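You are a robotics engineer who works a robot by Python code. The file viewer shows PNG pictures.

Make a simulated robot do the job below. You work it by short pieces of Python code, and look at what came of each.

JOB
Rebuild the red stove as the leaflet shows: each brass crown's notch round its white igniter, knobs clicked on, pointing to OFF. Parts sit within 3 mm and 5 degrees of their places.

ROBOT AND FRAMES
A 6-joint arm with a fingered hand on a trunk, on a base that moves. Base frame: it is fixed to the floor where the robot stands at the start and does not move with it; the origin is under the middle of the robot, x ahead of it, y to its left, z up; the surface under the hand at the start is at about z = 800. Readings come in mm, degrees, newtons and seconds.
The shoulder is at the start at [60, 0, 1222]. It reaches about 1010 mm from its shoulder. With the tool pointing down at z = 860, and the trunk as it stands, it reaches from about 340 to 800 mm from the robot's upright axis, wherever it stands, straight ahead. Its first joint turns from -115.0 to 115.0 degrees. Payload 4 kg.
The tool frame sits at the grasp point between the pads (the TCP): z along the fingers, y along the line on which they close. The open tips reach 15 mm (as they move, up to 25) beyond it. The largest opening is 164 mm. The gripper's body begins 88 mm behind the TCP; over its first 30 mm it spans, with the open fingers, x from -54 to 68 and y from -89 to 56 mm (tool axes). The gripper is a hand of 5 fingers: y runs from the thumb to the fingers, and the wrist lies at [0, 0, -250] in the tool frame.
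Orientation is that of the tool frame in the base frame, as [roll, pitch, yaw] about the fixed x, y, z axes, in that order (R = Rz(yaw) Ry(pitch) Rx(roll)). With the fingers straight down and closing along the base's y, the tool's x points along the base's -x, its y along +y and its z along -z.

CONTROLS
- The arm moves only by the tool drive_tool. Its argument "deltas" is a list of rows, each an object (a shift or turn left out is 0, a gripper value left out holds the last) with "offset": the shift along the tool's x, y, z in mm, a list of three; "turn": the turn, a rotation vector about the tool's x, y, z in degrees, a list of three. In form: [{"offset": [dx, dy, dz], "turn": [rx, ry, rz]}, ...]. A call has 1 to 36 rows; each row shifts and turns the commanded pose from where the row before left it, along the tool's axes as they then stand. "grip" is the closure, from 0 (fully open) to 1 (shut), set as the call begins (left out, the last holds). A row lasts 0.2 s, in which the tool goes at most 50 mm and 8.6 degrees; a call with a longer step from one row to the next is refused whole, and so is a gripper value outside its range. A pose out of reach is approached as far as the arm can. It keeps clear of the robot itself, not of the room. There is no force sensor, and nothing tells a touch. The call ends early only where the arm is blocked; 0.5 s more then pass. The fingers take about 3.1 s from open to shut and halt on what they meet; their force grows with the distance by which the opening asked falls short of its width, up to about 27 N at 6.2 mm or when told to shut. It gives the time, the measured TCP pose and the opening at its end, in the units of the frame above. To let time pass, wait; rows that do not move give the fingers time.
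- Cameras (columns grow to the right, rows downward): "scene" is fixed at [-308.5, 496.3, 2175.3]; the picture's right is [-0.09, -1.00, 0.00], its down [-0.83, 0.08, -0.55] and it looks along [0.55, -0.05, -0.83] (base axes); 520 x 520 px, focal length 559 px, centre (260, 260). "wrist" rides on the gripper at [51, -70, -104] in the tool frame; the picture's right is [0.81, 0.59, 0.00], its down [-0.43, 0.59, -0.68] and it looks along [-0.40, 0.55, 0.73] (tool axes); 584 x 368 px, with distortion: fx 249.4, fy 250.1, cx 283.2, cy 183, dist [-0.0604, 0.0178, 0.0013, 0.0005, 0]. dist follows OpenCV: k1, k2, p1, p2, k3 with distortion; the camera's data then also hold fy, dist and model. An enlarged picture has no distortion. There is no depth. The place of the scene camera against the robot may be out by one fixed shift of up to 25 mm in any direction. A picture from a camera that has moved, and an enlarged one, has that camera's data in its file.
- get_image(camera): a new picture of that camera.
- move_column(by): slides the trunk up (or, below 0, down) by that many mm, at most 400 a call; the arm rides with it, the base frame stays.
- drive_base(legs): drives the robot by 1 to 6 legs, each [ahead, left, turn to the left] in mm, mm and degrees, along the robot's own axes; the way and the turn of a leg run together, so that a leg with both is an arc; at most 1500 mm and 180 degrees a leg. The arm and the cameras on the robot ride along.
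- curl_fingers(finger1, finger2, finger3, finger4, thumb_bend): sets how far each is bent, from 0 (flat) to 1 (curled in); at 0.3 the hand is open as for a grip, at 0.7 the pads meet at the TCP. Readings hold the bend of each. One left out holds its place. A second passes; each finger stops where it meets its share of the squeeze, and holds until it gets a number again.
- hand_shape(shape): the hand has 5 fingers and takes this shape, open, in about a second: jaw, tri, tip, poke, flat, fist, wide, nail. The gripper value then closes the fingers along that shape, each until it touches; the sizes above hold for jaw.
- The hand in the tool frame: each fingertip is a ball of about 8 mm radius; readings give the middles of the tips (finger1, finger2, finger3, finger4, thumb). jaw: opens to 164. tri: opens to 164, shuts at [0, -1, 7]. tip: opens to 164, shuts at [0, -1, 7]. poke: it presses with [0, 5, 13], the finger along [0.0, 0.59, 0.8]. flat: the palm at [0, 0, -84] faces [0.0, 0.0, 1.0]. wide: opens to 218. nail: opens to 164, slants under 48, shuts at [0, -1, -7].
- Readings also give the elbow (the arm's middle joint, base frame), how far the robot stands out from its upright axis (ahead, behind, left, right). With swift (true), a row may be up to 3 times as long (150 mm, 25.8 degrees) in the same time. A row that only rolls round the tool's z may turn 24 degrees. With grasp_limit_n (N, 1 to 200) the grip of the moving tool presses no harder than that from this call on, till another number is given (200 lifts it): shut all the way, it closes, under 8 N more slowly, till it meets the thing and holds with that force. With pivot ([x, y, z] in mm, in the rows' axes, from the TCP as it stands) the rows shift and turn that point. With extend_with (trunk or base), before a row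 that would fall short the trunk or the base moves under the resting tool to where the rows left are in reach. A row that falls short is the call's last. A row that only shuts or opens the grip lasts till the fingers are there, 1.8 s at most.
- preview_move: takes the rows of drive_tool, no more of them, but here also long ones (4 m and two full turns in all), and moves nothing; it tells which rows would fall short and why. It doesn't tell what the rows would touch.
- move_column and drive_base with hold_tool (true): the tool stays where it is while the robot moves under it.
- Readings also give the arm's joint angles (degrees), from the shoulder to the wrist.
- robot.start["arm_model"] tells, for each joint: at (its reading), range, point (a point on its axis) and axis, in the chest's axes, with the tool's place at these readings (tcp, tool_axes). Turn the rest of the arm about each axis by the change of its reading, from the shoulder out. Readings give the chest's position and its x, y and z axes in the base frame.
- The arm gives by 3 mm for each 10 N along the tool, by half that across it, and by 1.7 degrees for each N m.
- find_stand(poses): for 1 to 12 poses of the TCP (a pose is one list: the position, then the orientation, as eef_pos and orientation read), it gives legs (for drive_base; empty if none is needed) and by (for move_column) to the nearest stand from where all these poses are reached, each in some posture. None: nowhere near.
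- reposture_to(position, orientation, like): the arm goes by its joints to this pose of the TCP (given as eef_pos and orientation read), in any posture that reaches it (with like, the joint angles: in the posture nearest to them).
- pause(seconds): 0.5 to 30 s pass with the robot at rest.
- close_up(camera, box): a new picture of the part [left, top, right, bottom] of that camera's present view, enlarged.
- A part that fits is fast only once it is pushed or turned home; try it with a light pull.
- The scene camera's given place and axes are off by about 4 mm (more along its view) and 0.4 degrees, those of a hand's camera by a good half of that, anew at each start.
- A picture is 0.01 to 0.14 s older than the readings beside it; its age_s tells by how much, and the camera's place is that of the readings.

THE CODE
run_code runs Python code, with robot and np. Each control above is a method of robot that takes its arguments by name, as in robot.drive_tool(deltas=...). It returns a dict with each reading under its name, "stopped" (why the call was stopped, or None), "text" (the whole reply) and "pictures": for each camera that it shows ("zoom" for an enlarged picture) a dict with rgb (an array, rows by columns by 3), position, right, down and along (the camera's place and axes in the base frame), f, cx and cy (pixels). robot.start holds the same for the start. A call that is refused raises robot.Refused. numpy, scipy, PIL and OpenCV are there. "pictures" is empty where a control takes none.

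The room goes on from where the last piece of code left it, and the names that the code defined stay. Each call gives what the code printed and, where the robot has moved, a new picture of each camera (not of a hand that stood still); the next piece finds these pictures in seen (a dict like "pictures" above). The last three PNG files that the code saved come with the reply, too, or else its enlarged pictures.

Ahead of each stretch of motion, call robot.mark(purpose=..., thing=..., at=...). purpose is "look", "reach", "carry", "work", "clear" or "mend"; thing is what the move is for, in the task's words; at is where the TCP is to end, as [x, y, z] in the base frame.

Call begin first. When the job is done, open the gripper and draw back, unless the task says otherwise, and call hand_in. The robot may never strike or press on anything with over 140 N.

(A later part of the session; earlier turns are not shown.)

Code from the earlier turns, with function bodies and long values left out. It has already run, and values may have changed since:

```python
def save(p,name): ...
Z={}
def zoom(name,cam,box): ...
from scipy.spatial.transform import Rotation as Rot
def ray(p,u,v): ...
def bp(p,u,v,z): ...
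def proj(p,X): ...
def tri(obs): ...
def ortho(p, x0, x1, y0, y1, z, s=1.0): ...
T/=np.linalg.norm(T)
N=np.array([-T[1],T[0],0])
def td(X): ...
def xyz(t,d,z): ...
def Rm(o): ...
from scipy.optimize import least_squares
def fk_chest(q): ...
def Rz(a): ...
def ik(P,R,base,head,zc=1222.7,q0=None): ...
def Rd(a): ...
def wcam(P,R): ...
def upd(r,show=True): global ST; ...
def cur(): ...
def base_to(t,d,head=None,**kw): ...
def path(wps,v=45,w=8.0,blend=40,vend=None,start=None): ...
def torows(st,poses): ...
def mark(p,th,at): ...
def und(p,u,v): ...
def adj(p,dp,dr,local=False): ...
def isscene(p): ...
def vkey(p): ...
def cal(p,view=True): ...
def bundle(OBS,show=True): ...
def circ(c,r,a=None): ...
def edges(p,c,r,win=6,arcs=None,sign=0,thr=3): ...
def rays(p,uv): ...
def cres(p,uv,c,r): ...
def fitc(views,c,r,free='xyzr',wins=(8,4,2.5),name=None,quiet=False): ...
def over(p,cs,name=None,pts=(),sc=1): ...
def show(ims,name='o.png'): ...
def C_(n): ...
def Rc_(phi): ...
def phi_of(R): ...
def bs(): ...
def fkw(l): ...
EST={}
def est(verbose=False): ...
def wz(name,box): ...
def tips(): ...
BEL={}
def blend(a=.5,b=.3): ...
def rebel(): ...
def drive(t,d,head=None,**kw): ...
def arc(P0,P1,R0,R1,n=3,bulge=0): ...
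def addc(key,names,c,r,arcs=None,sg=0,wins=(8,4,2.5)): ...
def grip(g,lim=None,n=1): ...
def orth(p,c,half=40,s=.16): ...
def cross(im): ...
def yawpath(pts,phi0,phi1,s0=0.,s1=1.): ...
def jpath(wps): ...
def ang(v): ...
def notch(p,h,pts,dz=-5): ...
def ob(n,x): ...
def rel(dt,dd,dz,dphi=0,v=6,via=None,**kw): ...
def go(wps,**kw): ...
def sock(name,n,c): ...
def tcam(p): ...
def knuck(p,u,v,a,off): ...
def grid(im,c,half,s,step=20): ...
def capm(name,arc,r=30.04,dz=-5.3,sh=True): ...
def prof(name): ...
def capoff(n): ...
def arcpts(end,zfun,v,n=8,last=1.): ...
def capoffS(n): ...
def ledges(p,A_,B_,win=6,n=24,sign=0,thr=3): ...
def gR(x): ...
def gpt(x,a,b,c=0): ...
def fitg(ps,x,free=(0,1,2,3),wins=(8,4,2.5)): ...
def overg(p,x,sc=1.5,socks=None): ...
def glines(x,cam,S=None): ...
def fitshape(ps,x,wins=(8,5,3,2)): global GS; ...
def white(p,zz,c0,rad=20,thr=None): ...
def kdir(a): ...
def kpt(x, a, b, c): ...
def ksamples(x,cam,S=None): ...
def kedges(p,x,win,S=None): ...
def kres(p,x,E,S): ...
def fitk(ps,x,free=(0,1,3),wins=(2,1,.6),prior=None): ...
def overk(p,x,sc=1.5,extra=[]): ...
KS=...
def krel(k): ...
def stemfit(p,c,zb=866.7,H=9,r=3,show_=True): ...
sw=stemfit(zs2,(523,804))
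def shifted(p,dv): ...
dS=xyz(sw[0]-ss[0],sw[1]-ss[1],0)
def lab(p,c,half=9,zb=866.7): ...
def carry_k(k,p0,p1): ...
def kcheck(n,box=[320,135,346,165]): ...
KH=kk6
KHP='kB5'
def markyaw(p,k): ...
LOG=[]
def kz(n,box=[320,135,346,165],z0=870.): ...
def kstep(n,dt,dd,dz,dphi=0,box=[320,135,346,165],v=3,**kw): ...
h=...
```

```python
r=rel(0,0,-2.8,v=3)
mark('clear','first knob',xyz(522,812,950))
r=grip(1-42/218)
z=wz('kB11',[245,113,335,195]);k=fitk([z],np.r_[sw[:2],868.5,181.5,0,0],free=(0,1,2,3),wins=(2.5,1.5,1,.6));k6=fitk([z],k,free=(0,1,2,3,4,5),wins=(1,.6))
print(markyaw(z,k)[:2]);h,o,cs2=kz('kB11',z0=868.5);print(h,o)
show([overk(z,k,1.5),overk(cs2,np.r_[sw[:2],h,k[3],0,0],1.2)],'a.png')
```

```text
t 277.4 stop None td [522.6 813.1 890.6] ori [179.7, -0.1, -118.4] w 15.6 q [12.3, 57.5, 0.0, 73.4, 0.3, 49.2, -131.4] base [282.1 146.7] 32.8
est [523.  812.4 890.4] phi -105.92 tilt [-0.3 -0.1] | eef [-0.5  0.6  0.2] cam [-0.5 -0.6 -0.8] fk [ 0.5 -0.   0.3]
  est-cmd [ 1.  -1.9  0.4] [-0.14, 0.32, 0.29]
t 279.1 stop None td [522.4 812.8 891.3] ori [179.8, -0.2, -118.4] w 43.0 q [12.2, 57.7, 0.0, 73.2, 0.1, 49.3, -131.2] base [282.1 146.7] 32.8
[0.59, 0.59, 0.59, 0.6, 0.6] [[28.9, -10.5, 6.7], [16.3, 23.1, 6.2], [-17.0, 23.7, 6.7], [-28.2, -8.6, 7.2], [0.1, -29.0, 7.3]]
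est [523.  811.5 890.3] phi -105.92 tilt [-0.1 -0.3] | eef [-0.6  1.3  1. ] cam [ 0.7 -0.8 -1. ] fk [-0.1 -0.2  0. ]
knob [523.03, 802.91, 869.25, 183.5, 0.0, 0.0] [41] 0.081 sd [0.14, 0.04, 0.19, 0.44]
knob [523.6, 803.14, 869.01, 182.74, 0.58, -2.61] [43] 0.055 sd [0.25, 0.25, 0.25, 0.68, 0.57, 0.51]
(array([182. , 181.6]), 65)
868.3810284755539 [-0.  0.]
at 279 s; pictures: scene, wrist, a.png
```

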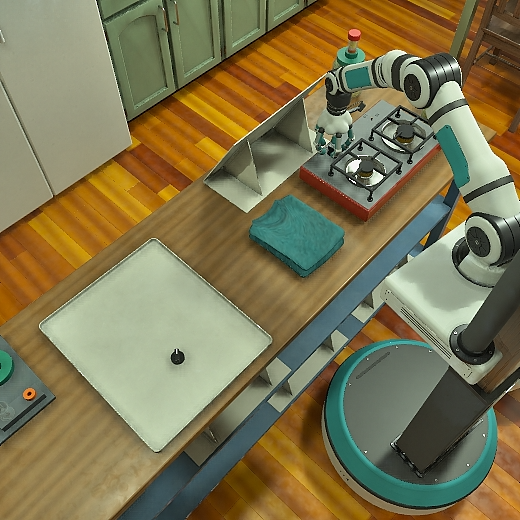

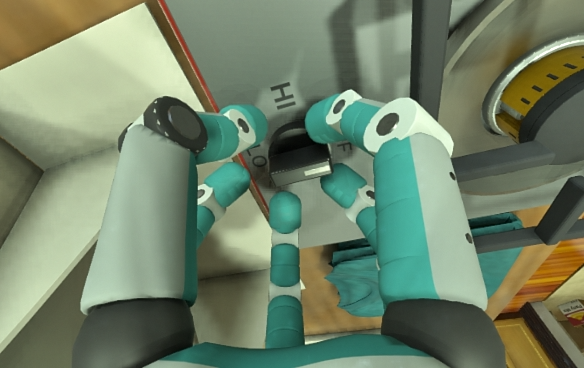

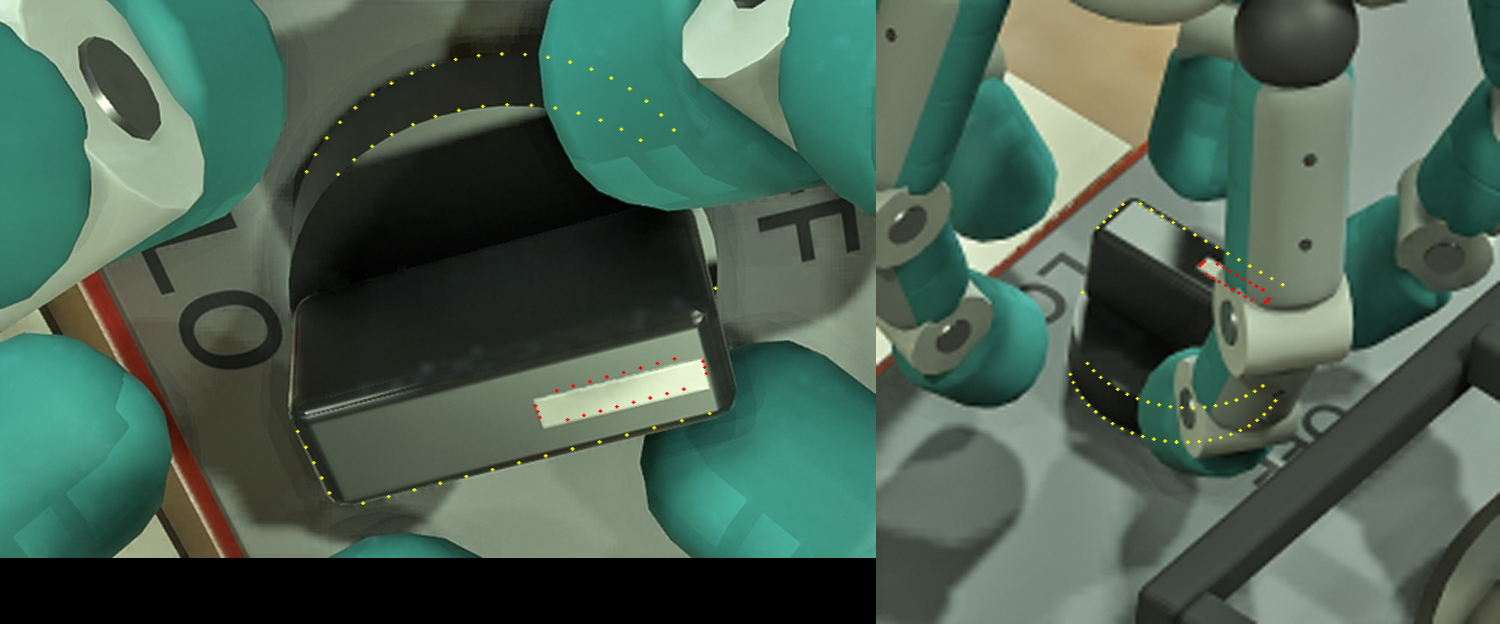

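```python
blend(.5);Pn=td(BEL['P'])
r=go([(xyz(Pn[0],Pn[1],912),BEL['R'],10),(xyz(Pn[0]-2,Pn[1],950),BEL['R'],20)],blend=12)
zf=wz('kLf',[240,70,340,150])
cA=np.array([-277.4,658.4]);aA=-40.0;tA=cA-6*kdir(aA);print(tA)
mark('reach','second knob',xyz(*tA,828.4))
w=yawpath([(440,790,958,30),(250,750,956,44),(0,700,935,44),(-240,668,892,30),(tA[0],tA[1]+2,876,14),(tA[0],tA[1]+2,864,8)],-105.9,aA-144,0.1,.9)
jpath(w)
r=go(w,grip=1-52/218,lim=20,blend=50)
z=wz('kA2',[235,80,335,180]);kA=fitk([z],[*cA,805.2,aA,0,0],wins=(3,2,1,.6));k=fitk([z],kA,free=(0,1,2,3));krel(k)
zoom('kLs','scene',[318,138,344,168]);cs=C_('kLs');kL=fitk([cs],[523.3,803,868.4,181.5,0,0],free=(0,1,3));print(markyaw(cs,kL)[:2])
kLw=fitk([zf],[523,803.5,868.4,181.5,0,0],free=(0,1,3));print(markyaw(zf,kLw)[:2])
show([overk(z,k,1.5)],'a.png');show([overk(cs,kL,1.2),overk(zf,kLw,1.5)],'b.png')
```

```text
t 280.5 stop None td [522.7 811.9 949.6] ori [179.9, 0.0, -118.4] w 42.4 q [12.1, 51.6, 0.0, 75.0, 0.1, 53.5, -131.0] base [282.1 146.7] 32.8
est [521.5 811.  949. ] phi -105.94 tilt [-0.1 -0.1] | eef [1.2 0.9 0.6] cam [-0.9  0.3 -0.4] fk [-0.1 -0.6 -0.1]
  est-cmd [ 1.  -1.9 -1. ] [-0.06, 0.05, 0.18]
[-281.3  653.8]
[440.3 790.1 958. ] -106 [   5.4   44.7    0.    86.8   -0.1   48.6 -123.9] 0.0
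[440. 790. 958.] -106 [   5.4   44.6    0.    86.9   -0.1   48.6 -123.9] 0.0
[276.3 755.5 956.3] -126 [-10.5  38.2   0.   99.1  -0.1  42.9 -88.6] 0.0
[250. 750. 956.] -129 [-13.2  37.7   0.  100.   -0.1  42.5 -82.8] 0.0
[112.5 722.5 944.5] -145 [-27.9  39.1   0.   99.6  -0.   41.4 -51.7] 0.0
[ -0. 700. 935.] -158 [-39.3  43.4   0.   93.4  -0.   43.3 -27. ] 0.0
[-51.2 693.2 925.8] -165 [-43.9  47.1   0.   88.   -0.   44.9 -16.3] 0.0
[-214.7  671.4  896.5] 176 [-56.1  64.1   0.   60.4   0.   55.6  15.4] 0.0
[-240.  668.  892.] 176 [-57.7  67.9   0.   53.7   0.   58.5  17. ] 0.0
[-281.3  655.8  876. ] 176 [-60.6  75.8   0.   40.9   0.   63.4  19.8] 0.0
[-281.3  655.8  864. ] 176 [-60.6  77.3   0.   39.9   0.   63.   19.8] 0.0
t 287.1 stop None td [-281.2  656.3  863. ] ori [180.0, 0.0, 163.7] w 51.7 q [-60.5, 74.7, 0.0, 44.1, 0.0, 61.0, 19.5] base [282.1 146.7] 32.8
est [-281.2  655.6  864. ] phi 176.14 tilt [0.  0.1] | eef [-0.   0.7 -1. ] cam [ 0.1  0.  -0.3] fk [-0.1 -0.3  0.7]
  est-cmd [ 0.1 -0.2  0. ] [0.05, -0.01, 0.14]
knob [-277.28, 658.01, 805.2, -40.63, 0.0, 0.0] [93] 0.045 sd [0.02, 0.02, 0.19]
knob [-277.27, 658.04, 805.14, -40.61, 0.0, 0.0] [93] 0.049 sd [0.03, 0.07, 0.13, 0.21]
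knob-TCP along mark 4.4 across(right) 1.4 z -58.9 | yaw-phi 143.3
knob [523.5, 803.06, 868.4, 185.04, 0.0, 0.0] [61] 0.084 sd [0.03, 0.03, 0.34]
(array([182.2, 182. ]), 65)
knob [523.6, 803.28, 868.4, 182.73, 0.0, 0.0] [56] 0.047 sd [0.02, 0.04, 0.32]
(array([182.4, 182.3]), 27)
at 287 s; pictures: scene, wrist, a.png, b.png
```

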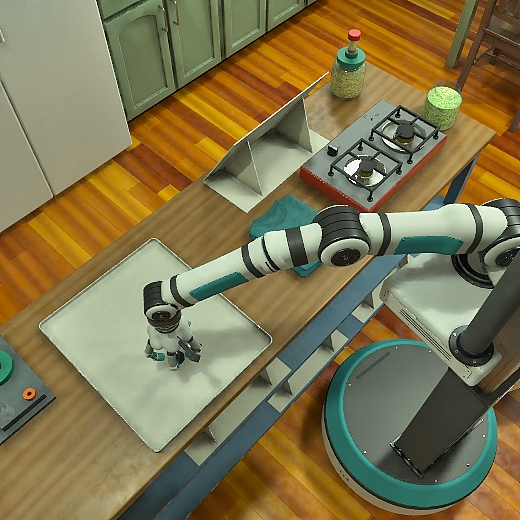

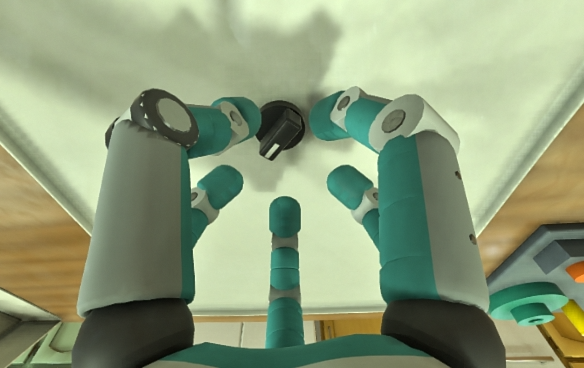

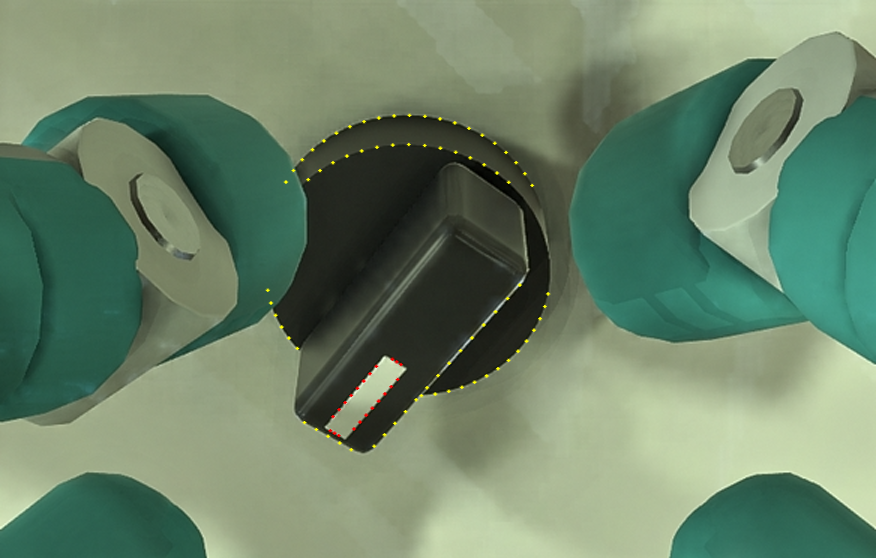

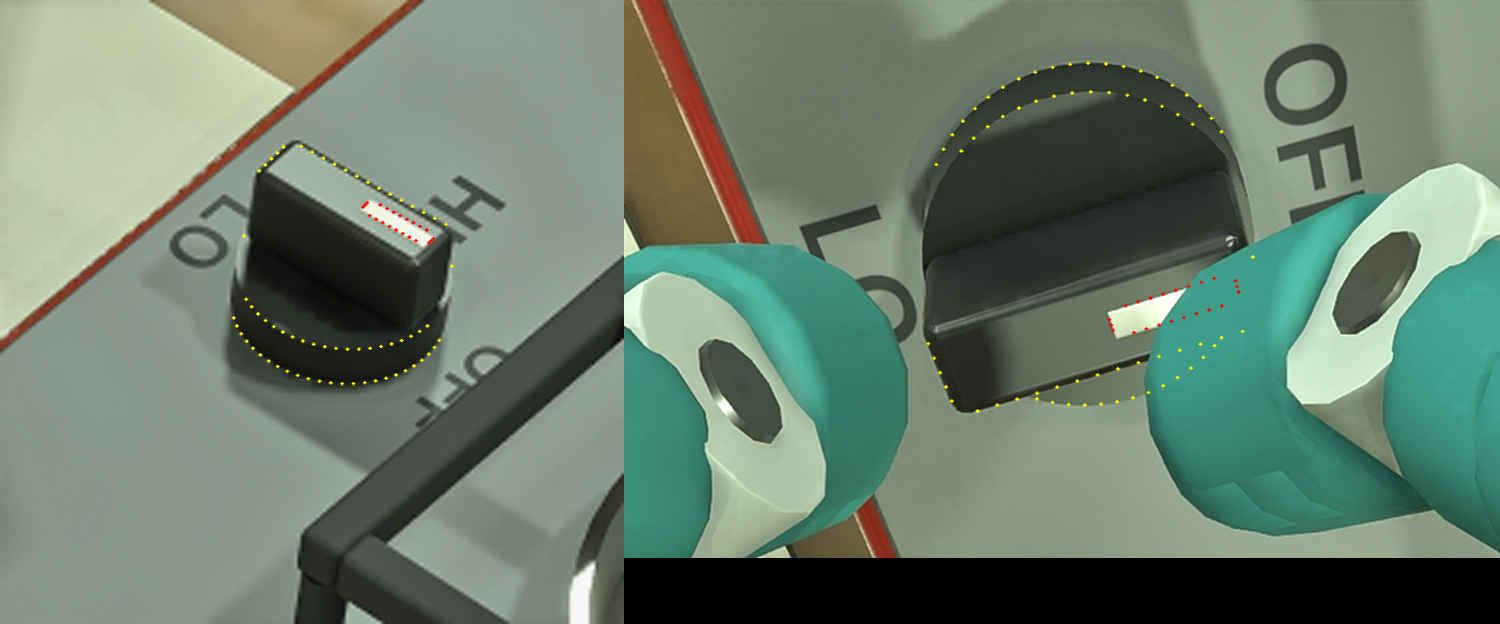

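```python
r=rel(0,-2.2,-35,dphi=-.7,v=9,via=-14)
z=wz('kA3',[235,110,335,210]);k=fitk([z],kA,free=(0,1,2,3));krel(k)
show([overk(z,k,1.5)],'a.png')
```

```text
t 288.4 stop None td [-280.6  653.3  827.9] ori [179.9, 0.1, 163.1] w 51.7 q [-60.7, 78.5, 0.0, 42.1, 0.0, 59.3, 20.2] base [282.1 146.7] 32.8
est [-280.5  652.1  828.9] phi 175.61 tilt [0.  0.1] | eef [-0.1  1.2 -1. ] cam [ 0.2 -0.3 -0.5] fk [-0.  -0.5  0.7]
  est-cmd [ 0.8 -1.5 -0.1] [0.07, -0.05, 0.31]
knob [-277.15, 658.25, 804.69, -40.6, 0.0, 0.0] [91] 0.032 sd [0.02, 0.07, 0.1, 0.18]
knob-TCP along mark 6.8 across(right) -1.5 z -24.2 | yaw-phi 143.8
at 288 s; pictures: scene, wrist, a.png
```

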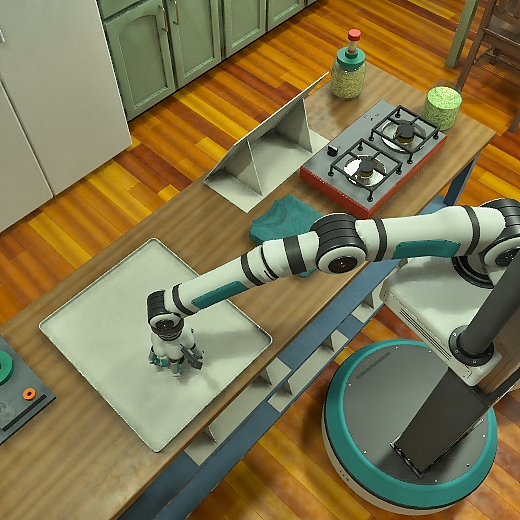

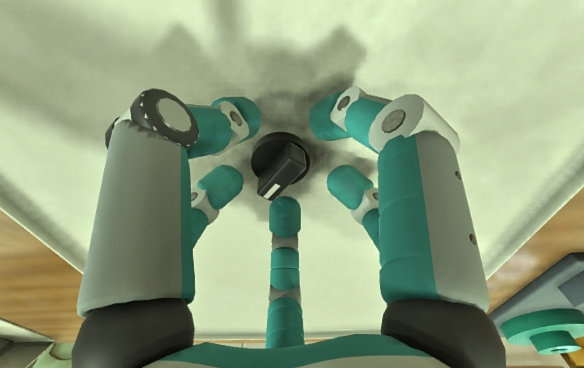

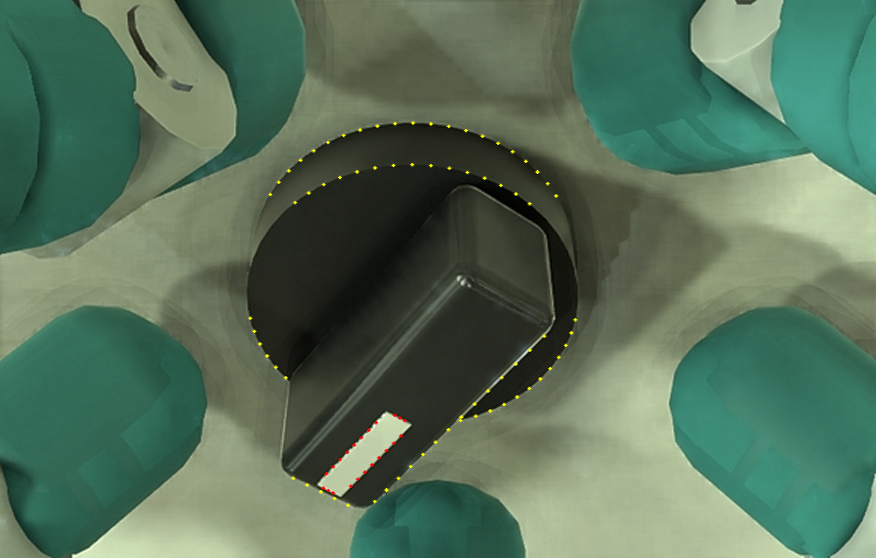

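```python
r=rel(-.3,2.0,0,v=3,grip=1,lim=20)
r=grip(1,20);print(r['width'])
z=wz('kA4',[245,120,325,210]);k=fitk([z],k+[1,1,1.5,0,0,0],free=(0,1,2,3),wins=(2.5,1.5,1,.6));krel(k)
show([overk(z,k,2)],'a.png')
```

```text
t 291.0 stop None td [-281.1  655.3  829.3] ori [-180.0, 0.1, 163.1] w 15.8 q [-60.6, 79.2, 0.0, 40.7, 0.0, 60.0, 20.1] base [282.1 146.7] 32.8
est [-281.5  654.2  829.3] phi 175.61 tilt [0.1 0. ] | eef [0.3 1.1 0. ] cam [-0.1 -1.  -0.8] fk [-0.1 -0.   0.4]
  est-cmd [ 0.1 -1.4  0.3] [0.01, -0.07, 0.31]
t 291.7 stop None td [-281.3  655.6  829.1] ori [179.9, 0.1, 163.1] w 15.7 q [-60.6, 79.3, 0.0, 40.6, 0.0, 60.0, 20.1] base [282.1 146.7] 32.8
[0.68, 0.69, 0.68, 0.68, 0.67] [[12.9, -4.1, 4.1], [4.6, 10.2, 5.4], [-5.6, 13.9, 4.8], [-13.2, -7.2, 3.9], [0.0, -10.5, 4.7]]
est [-281.5  654.3  828.8] phi 175.61 tilt [0. 0.] | eef [0.2 1.2 0.3] cam [-0.2 -0.9 -0.5] fk [-0.  -0.1  0.1]
15.7
knob [-275.98, 661.7, 805.48, -40.22, 0.0, 0.0] [28] 0.026 sd [0.14, 0.7, 0.7, 0.5]
knob-TCP along mark 9.2 across(right) -0.5 z -23.3 | yaw-phi 144.2
at 292 s; pictures: scene, wrist, a.png
```

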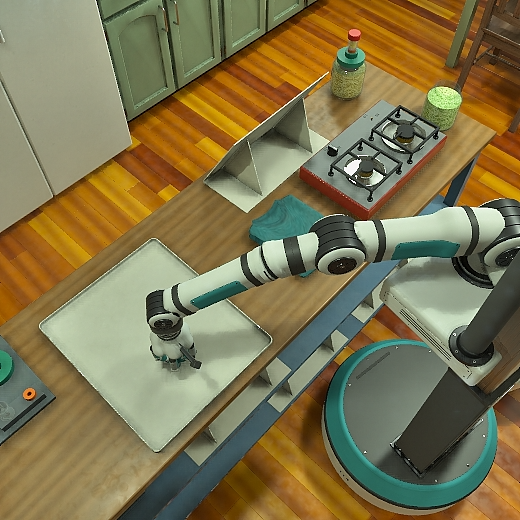

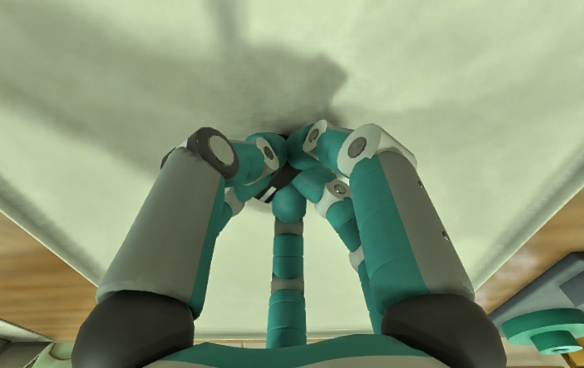

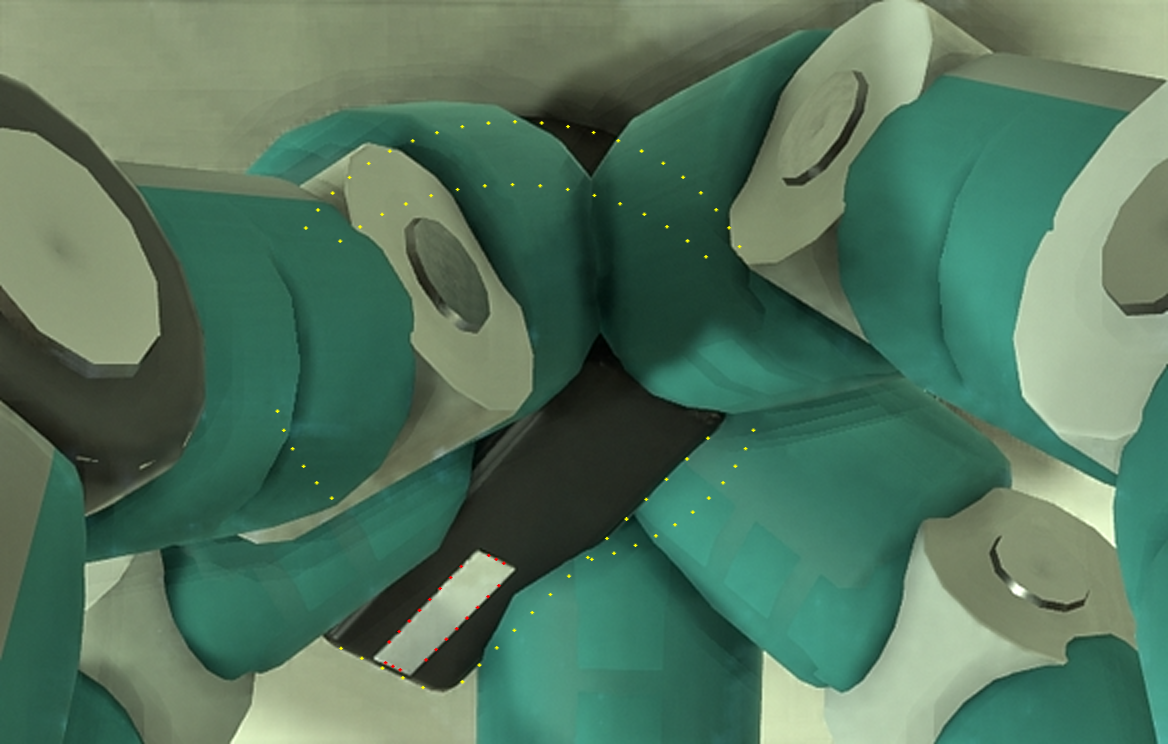

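```python
sc=cal(robot.get_image(camera='scene')['pictures']['scene'])
print('board corner',td(bp(sc,327.5,72.5,1075)))
blend(.5);Pn=td(BEL['P'])
mark('carry','second knob',xyz(733.2,815,890))
w=[(BEL['P']+xyz(0,0,14),BEL['R'],7)]+yawpath([(Pn[0]+4,Pn[1],868,14),(-200,672,910,26),(100,705,962,36),(450,730,968,36),(660,752,966,26),(728,792,962,16),(733.2,816,954,10),(733.2,816,938,7)],-184.4,-323.1,0.06,.9)
jpath(w)
```

```text
board corner [ 597.9  912.6 1075. ]
[-281.5  655.   842.9] 175 [-60.6  80.    0.   37.9  -0.   62.3  20.5] 0.0
[-277.5  655.   868. ] 175 [-60.5  75.7   0.   42.3  -0.   62.1  20.3] 0.0
[-253.6  660.2  881. ] 175 [-58.9  70.3   0.   50.8  -0.   59.   18.8] 0.0
[-200.  672.  910.] 166 [-55.3  60.8   0.   64.5  -0.   54.8  24.3] 0.0
[-30.7 690.6 939.3] 141 [-42.4  44.    0.   91.5  -0.1  44.6  36.9] 0.0
[100. 705. 962.] 121 [-29.8  35.7   0.  102.4  -0.1  41.9  44.1] 0.0
[201.1 712.2 963.7] 106 [-19.   33.1   0.  106.7  -0.1  40.2  48.2] 0.0
[435.3 729.  967.7] 72 [  6.4  35.9   0.  100.9  -0.1  43.2  57.4] 0.0
[450. 730. 968.] 69 [ 7.9 36.5  0.  99.8 -0.1 43.7 58.1] 0.0
[660. 752. 966.] 38 [25.1 52.   0.  71.9 -0.1 56.1 72. ] 0.0
[667.7 756.6 965.5] 37 [25.4 53.4  0.  69.4 -0.1 57.2 73. ] 0.0
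[728. 792. 962.] 37 [27.8 67.3  0.  44.1 -0.1 68.6 70.6] 0.0
[733.2 816.  954. ] 37 [27.  76.7  0.  27.7 -0.1 75.7 71.4] 0.0
[733.2 816.  938. ] 37 [27.  78.2  0.  27.  -0.1 74.8 71.4] 0.0
at 292 s; pictures: none, as the robot has not moved
```

```python
r=go(w,blend=35)
print(r['fingertips'],r['width'])
Pn=td(EST['P'])
z=wz('kA5',[245,120,325,210]);zl0=wz('lbR0',[235,45,345,140]);zs2=wz('stR2',[258,96,302,132])
k0=carry_k(k,Z['kA4'],Z['kA5']);print(k0)
k=fitk([z],k0,free=(0,1,2,3),wins=(2,1.5,1,.6));krel(k);print(markyaw(z,k)[:2])
u=proj(sc,xyz(733,806,890))[0];print(u)
BR=[int(u[0])-13,int(u[1])-15,int(u[0])+13,int(u[1])+15]
zoom('stR3','scene',BR);cs=C_('stR3')
show([overk(z,k,1.5),zl0['rgb']],'a.png');show([overk(cs,k,1.5),zs2['rgb']],'b.png')
```

```text
t 299.4 stop None td [684.9 763.6 963.2] ori [-179.9, 0.1, 24.2] w 15.6 q [26.4, 55.9, 0.0, 64.7, 0.1, 59.4, 71.9] base [282.1 146.7] 32.8
t 302.5 stop None td [733.5 815.3 938. ] ori [-180.0, 0.0, 24.2] w 15.6 q [27.2, 76.8, 0.0, 29.2, 0.1, 73.7, 71.1] base [282.1 146.7] 32.8
est [734.  814.6 937. ] phi 36.74 tilt [-0.   0.1] | eef [-0.4  0.7  1. ] cam [-0.3 -0.9 -1.1] fk [0.4 0.1 0. ]
  est-cmd [ 0.8 -1.4 -1. ] [0.1, 0.03, -0.16]
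[[12.9, -4.1, 4.1], [5.8, 10.3, 6.4], [-7.3, 14.1, 4.3], [-13.2, -7.2, 3.9], [0.0, -10.5, 4.7]] 15.6
[734.6 805.5 913.6 180.9   0.2   0. ]
knob [734.01, 806.86, 915.55, 180.77, 0.16, 0.02] [32] 0.081 sd [0.13, 0.19, 0.24, 0.9]
knob-TCP along mark 7.7 across(right) 0.1 z -21.4 | yaw-phi 144.0
(array([180.9, 180.8]), 65)
[372.6 114.5]
at 302 s; pictures: scene, wrist, a.png, b.png
```

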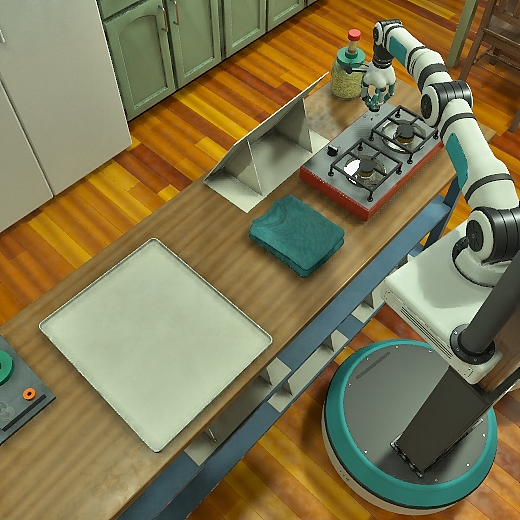

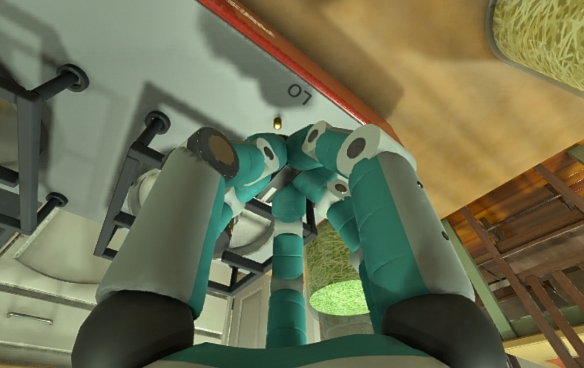

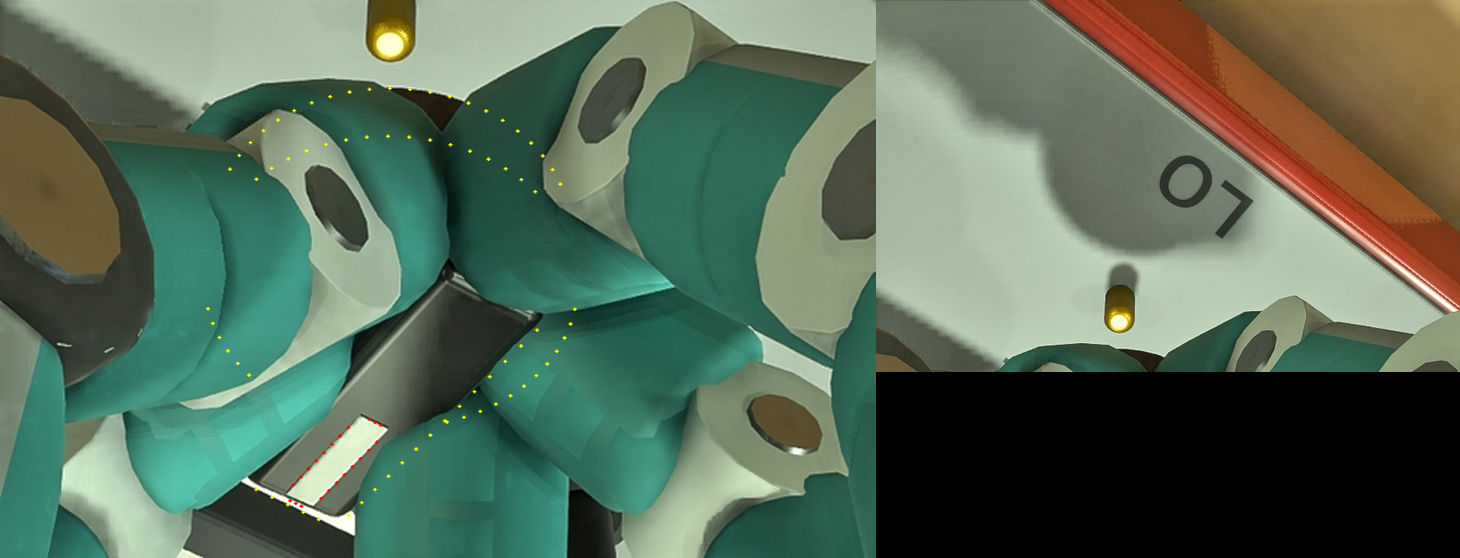

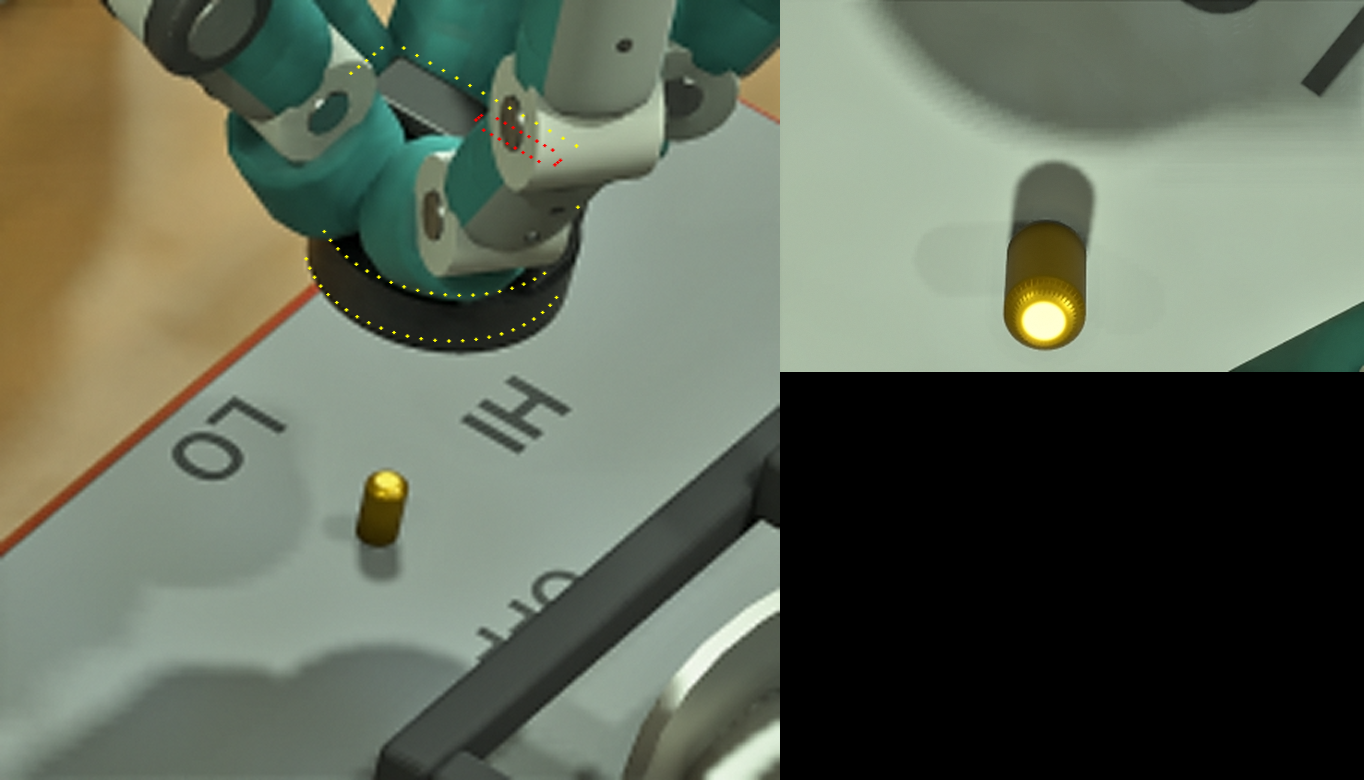

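```python
swL,dSL=sw.copy(),dS.copy()
sw=stemfit(zs2,(733.5,806.5));ss=stemfit(cs,(733.3,806))
dS=xyz(sw[0]-ss[0],sw[1]-ss[1],0);cs2=shifted(cs,dS)
k0=k.copy();k0[:3]=[734.3,805.8,914];k0[4:]=0
kk=fitk([z,cs2],k0,free=(0,1,2,3),wins=(2,1.2,.8,.5));krel(kk)
kk6=fitk([z,cs2],kk,free=(0,1,2,3,4,5),wins=(.8,.5),prior=[3,3,3,5,3,3]);krel(kk6)
print('stem-knob',(sw[:2]-kk[:2]).round(2),(sw[:2]-kk6[:2]).round(2))
show([overk(z,kk6,1.5),overk(cs2,kk6,1.5,[(sw[0],sw[1],866.7,3)])],'b.png')
```

```text
stem [733.31, 806.23, 9.93, 2.97] 0.18
stem [732.93, 805.78, 10.0, 2.9] 0.25
knob [734.38, 805.77, 914.34, 182.48, 0.0, 0.0] [31, 36] 0.111 sd [0.09, 0.05, 0.06, 0.47]
knob-TCP along mark 8.8 across(right) -0.0 z -22.6 | yaw-phi 145.7
knob [733.59, 806.05, 914.3, 181.77, 0.89, 2.51] [29, 34] 0.046 sd [0.13, 0.1, 0.05, 0.39, 0.32, 0.37]
knob-TCP along mark 8.5 across(right) 0.6 z -22.7 | yaw-phi 145.0
stem-knob [-1.1  0.5] [-0.3  0.2]
at 302 s; pictures: b.png
```

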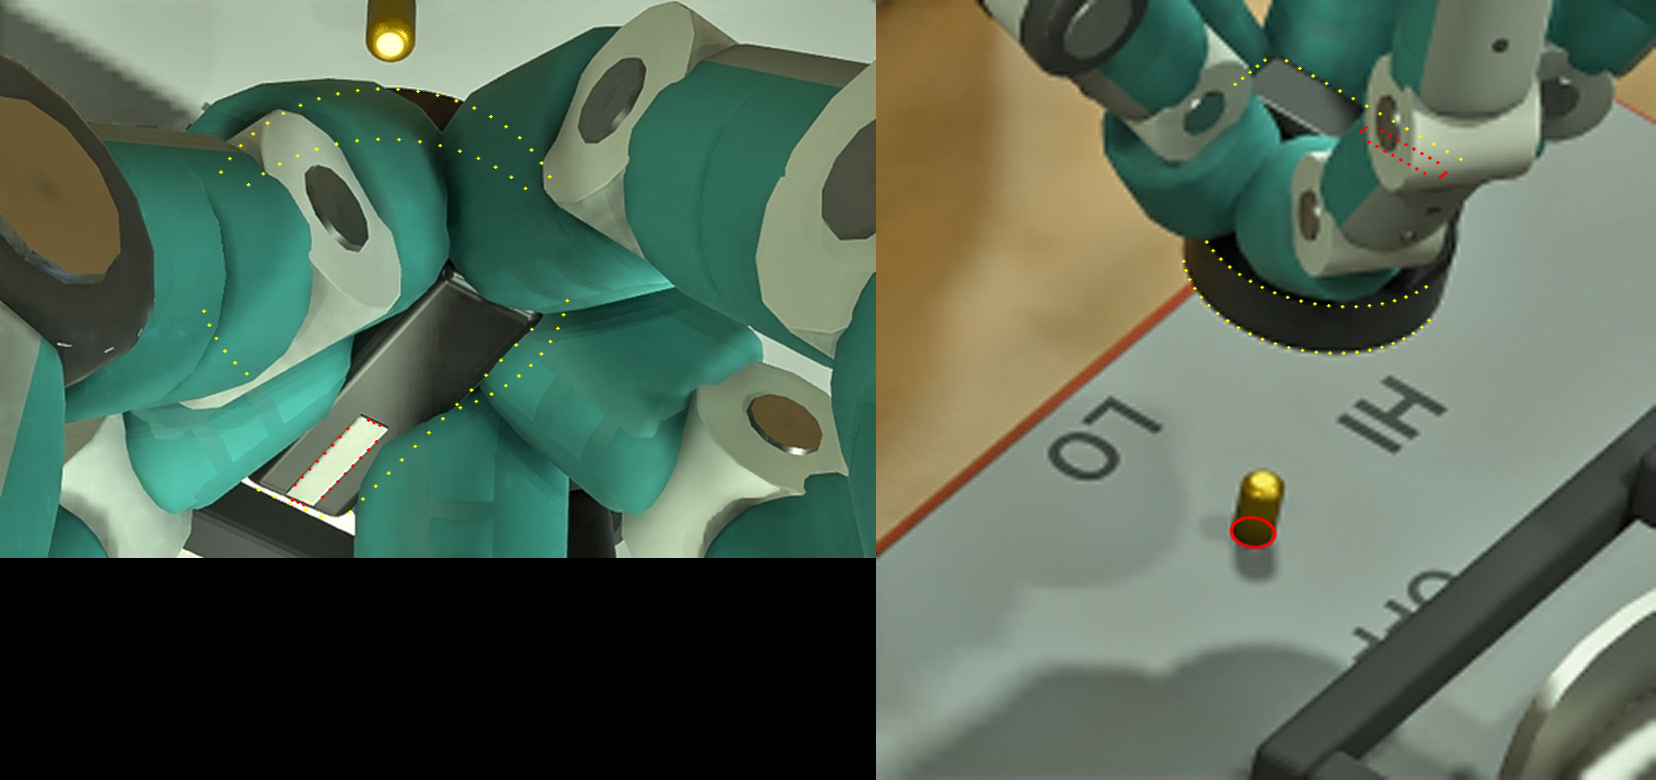

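```python
KH=kk6;KHP='kA5'
A=Rot.from_rotvec(np.radians(-1.8*N-.6*T+np.array([0,0,-.4]))).as_matrix();Kb=xyz(*kk6[:3]);arm_=EST['P']-Kb
dP=A@arm_-arm_+xyz(-.4,.3,0);print(td(dP))
r=go([(BEL['P']+dP+xyz(0,0,-14),A@BEL['R'],8),(BEL['P']+dP+xyz(0,0,-34.3),A@BEL['R'],7)],blend=10)
print(r['fingertips'],r['width'])
z=wz('kA6',[245,120,325,210]);zl=wz('lbR1',[235,60,345,150]);kc=carry_k(KH,Z[KHP],Z['kA6']);print('carried',kc.round(2),markyaw(z,kc)[:2])
BR=[359,105,385,135];zoom('stR4','scene',BR);cs2=shifted(C_('stR4'),dS)
lo=np.array([sw[0]-.4,sw[1]+26.5])
a0,w0=lab(zl0,lo,10);a1,w1=lab(zl,lo,10);print('LO',(a1-a0).round(2))
ks=fitk([cs2],kc,free=(0,1),wins=(2.5,1.5,1,.6))
print('wrist: stem-knob',(sw[:2]+a1-a0-kc[:2]).round(2),' scene: stem-knob',(sw[:2]-ks[:2]).round(2))
show([overk(z,kc,1.5),np.vstack([np.dstack([w0*255]*3).astype('uint8'),np.dstack([w1*255]*3).astype('uint8')]),overk(cs2,ks,1)],'a.png')
```

```text
[-1.1  0.5 -0.1]
t 304.0 stop None td [732.3 813.8 901.4] ori [178.1, 0.0, 23.9] w 15.6 q [26.6, 78.9, 0.0, 30.5, -2.0, 69.9, 72.9] base [282.1 146.7] 32.8
est [732.9 813.1 901.1] phi 36.32 tilt [ 1.8 -0.6] | eef [-0.6  0.7  0.3] cam [-0.6 -0.3  0.8] fk [ 0.6 -0.2 -0.5]
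  est-cmd [ 0.7 -3.4 -2.5] [0.03, -0.03, -0.16]
[[12.9, -4.1, 4.1], [5.8, 10.3, 6.4], [-7.3, 14.1, 4.3], [-13.2, -7.2, 3.9], [0.0, -10.5, 4.7]] 15.6
carried [733.2 804.3 878.6 181.4   0.2   0.7] (array([180.9, 180.7]), 65)
LO [0.4 0.3]
knob [733.26, 805.09, 878.57, 181.37, 0.23, 0.65] [38] 0.042 sd [0.04, 0.05]
wrist: stem-knob [0.5 2.3]  scene: stem-knob [0.1 1.1]
at 304 s; pictures: scene, wrist, a.png
```

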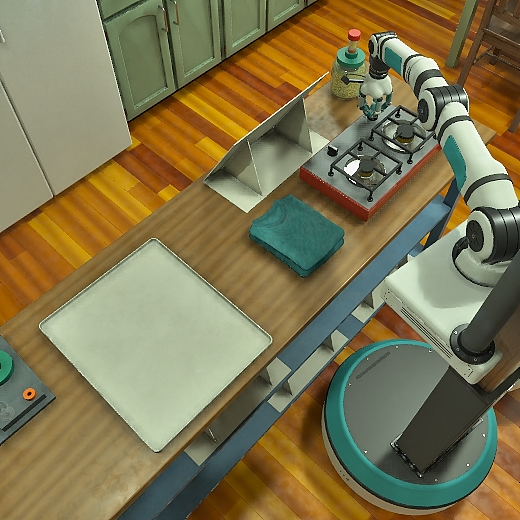

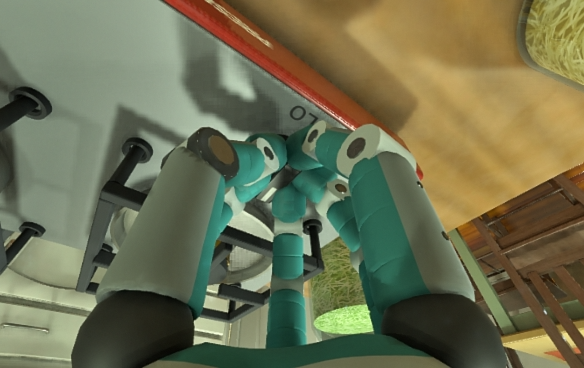

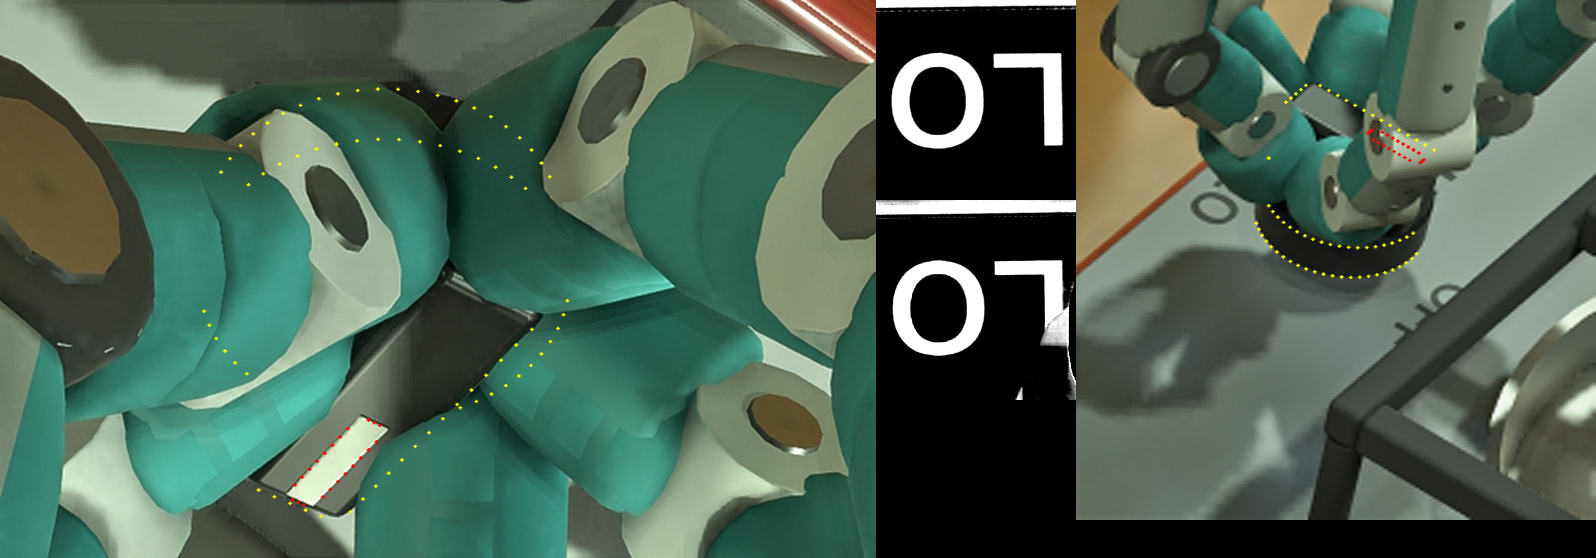

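```python
mark('work','second knob',xyz(733,814.3,889))
def kstep(n,dt,dd,dz,dphi=0,v=3,**kw):
    r=rel(dt,dd,dz,dphi=dphi,v=v,**kw);z=wz(n,[245,120,325,210]);kc=carry_k(KH,Z[KHP],Z[n]);h,o,cs2=kz(n,BR,kc[2]);y,m,im=markyaw(z,kc)
    LOG.append((n,BEL['P'][2],EST['P'][2],h));print('>>',n,'cmd %.1f hand %.1f knob %.2f'%LOG[-1][1:],o.round(2),'carried',kc.round(1),'yaw',y,'w',r['width'])
    show([overk(z,kc,1.5),overk(cs2,np.r_[sw[:2],h,kc[3:]],1.2)],'a.png');return h
h=kstep('q1',.2,1.6,-6.5,v=2.2,via=0)
```

```text
t 305.5 stop None td [733.5 815.9 894.7] ori [178.1, 0.0, 23.8] w 15.5 q [26.5, 80.7, 0.0, 28.0, -2.0, 70.7, 73.0] base [282.1 146.7] 32.8
est [733.  815.2 894.8] phi 36.29 tilt [ 1.8 -0.6] | eef [ 0.5  0.7 -0.1] cam [-0.9  0.2  0.8] fk [ 0.2 -0.5 -0.3]
  est-cmd [ 0.6 -3.  -2.3] [0.01, -0.0, -0.19]
>> q1 cmd 897.1 hand 894.8 knob 872.93 [-0.3  0.2] carried [733.3 806.3 872.2 181.3   0.2   0.7] yaw [180.9 180.8] w 15.5
at 305 s; pictures: scene, wrist, a.png
```

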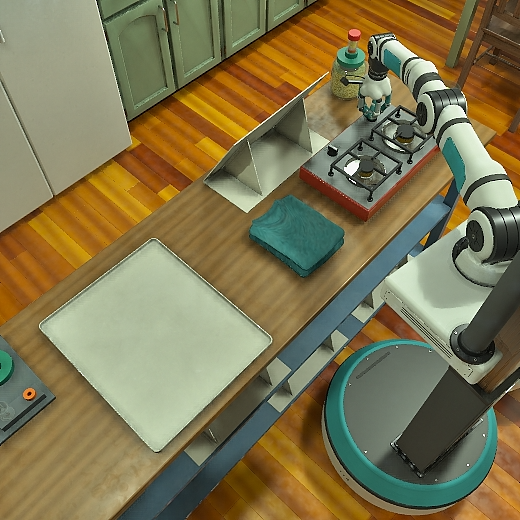

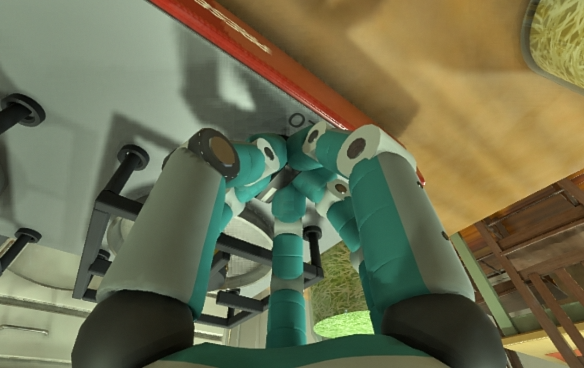

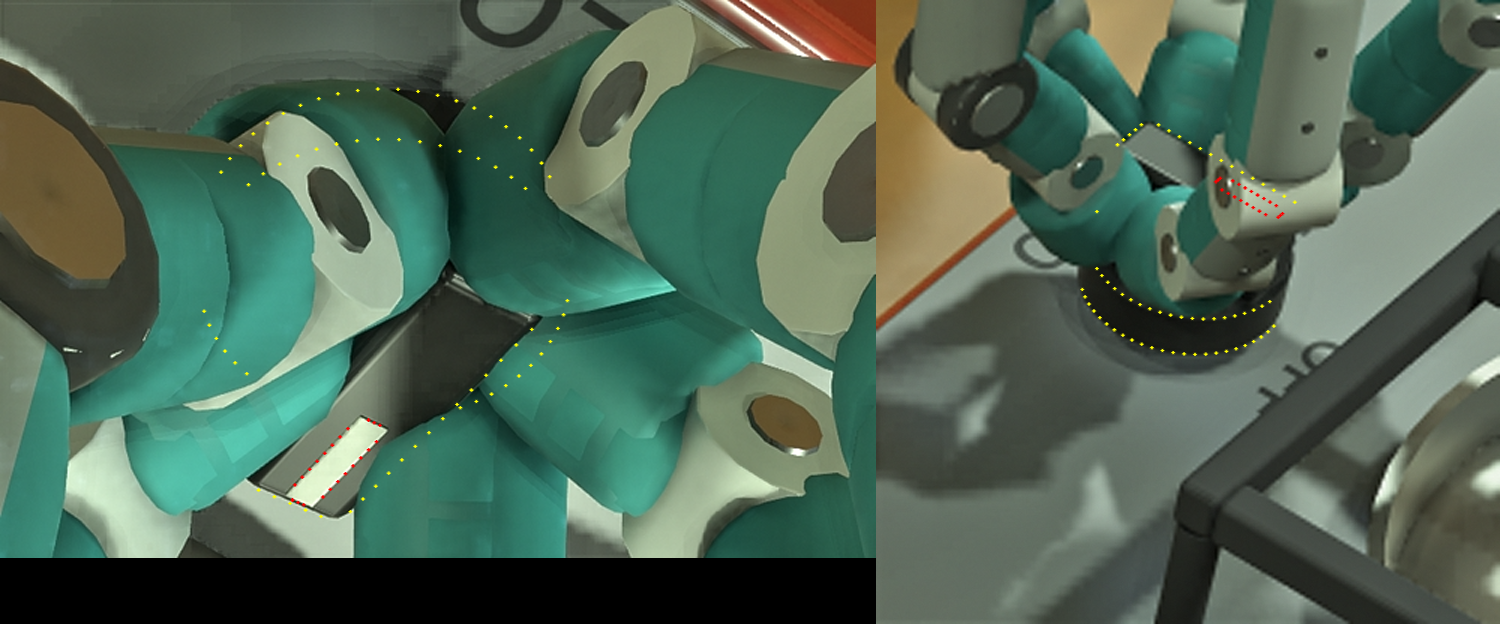

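```python
h=kstep('q2',0,0,-11.5,v=2.2,hold=1)
```

```text
t 307.4 stop None td [732.2 815.8 892.1] ori [177.8, 0.1, 23.9] w 15.8 q [26.4, 82.4, 0.0, 25.6, -2.2, 71.4, 73.2] base [282.1 146.7] 32.8
est [731.8 815.6 890.7] phi 36.29 tilt [ 2.  -0.7] | eef [0.5 0.3 1.4] cam [-1.4 -0.7 -0.6] fk [ 0.5  0.2 -0.4]
  est-cmd [-0.6 -2.6  5.1] [-0.12, -0.25, -0.19]
>> q2 cmd 885.6 hand 890.7 knob 868.44 [-0.1  0. ] carried [732.2 806.7 868.2 181.3   0.1   0.4] yaw [180.9 181. ] w 15.8
at 307 s; pictures: scene, wrist, a.png
```

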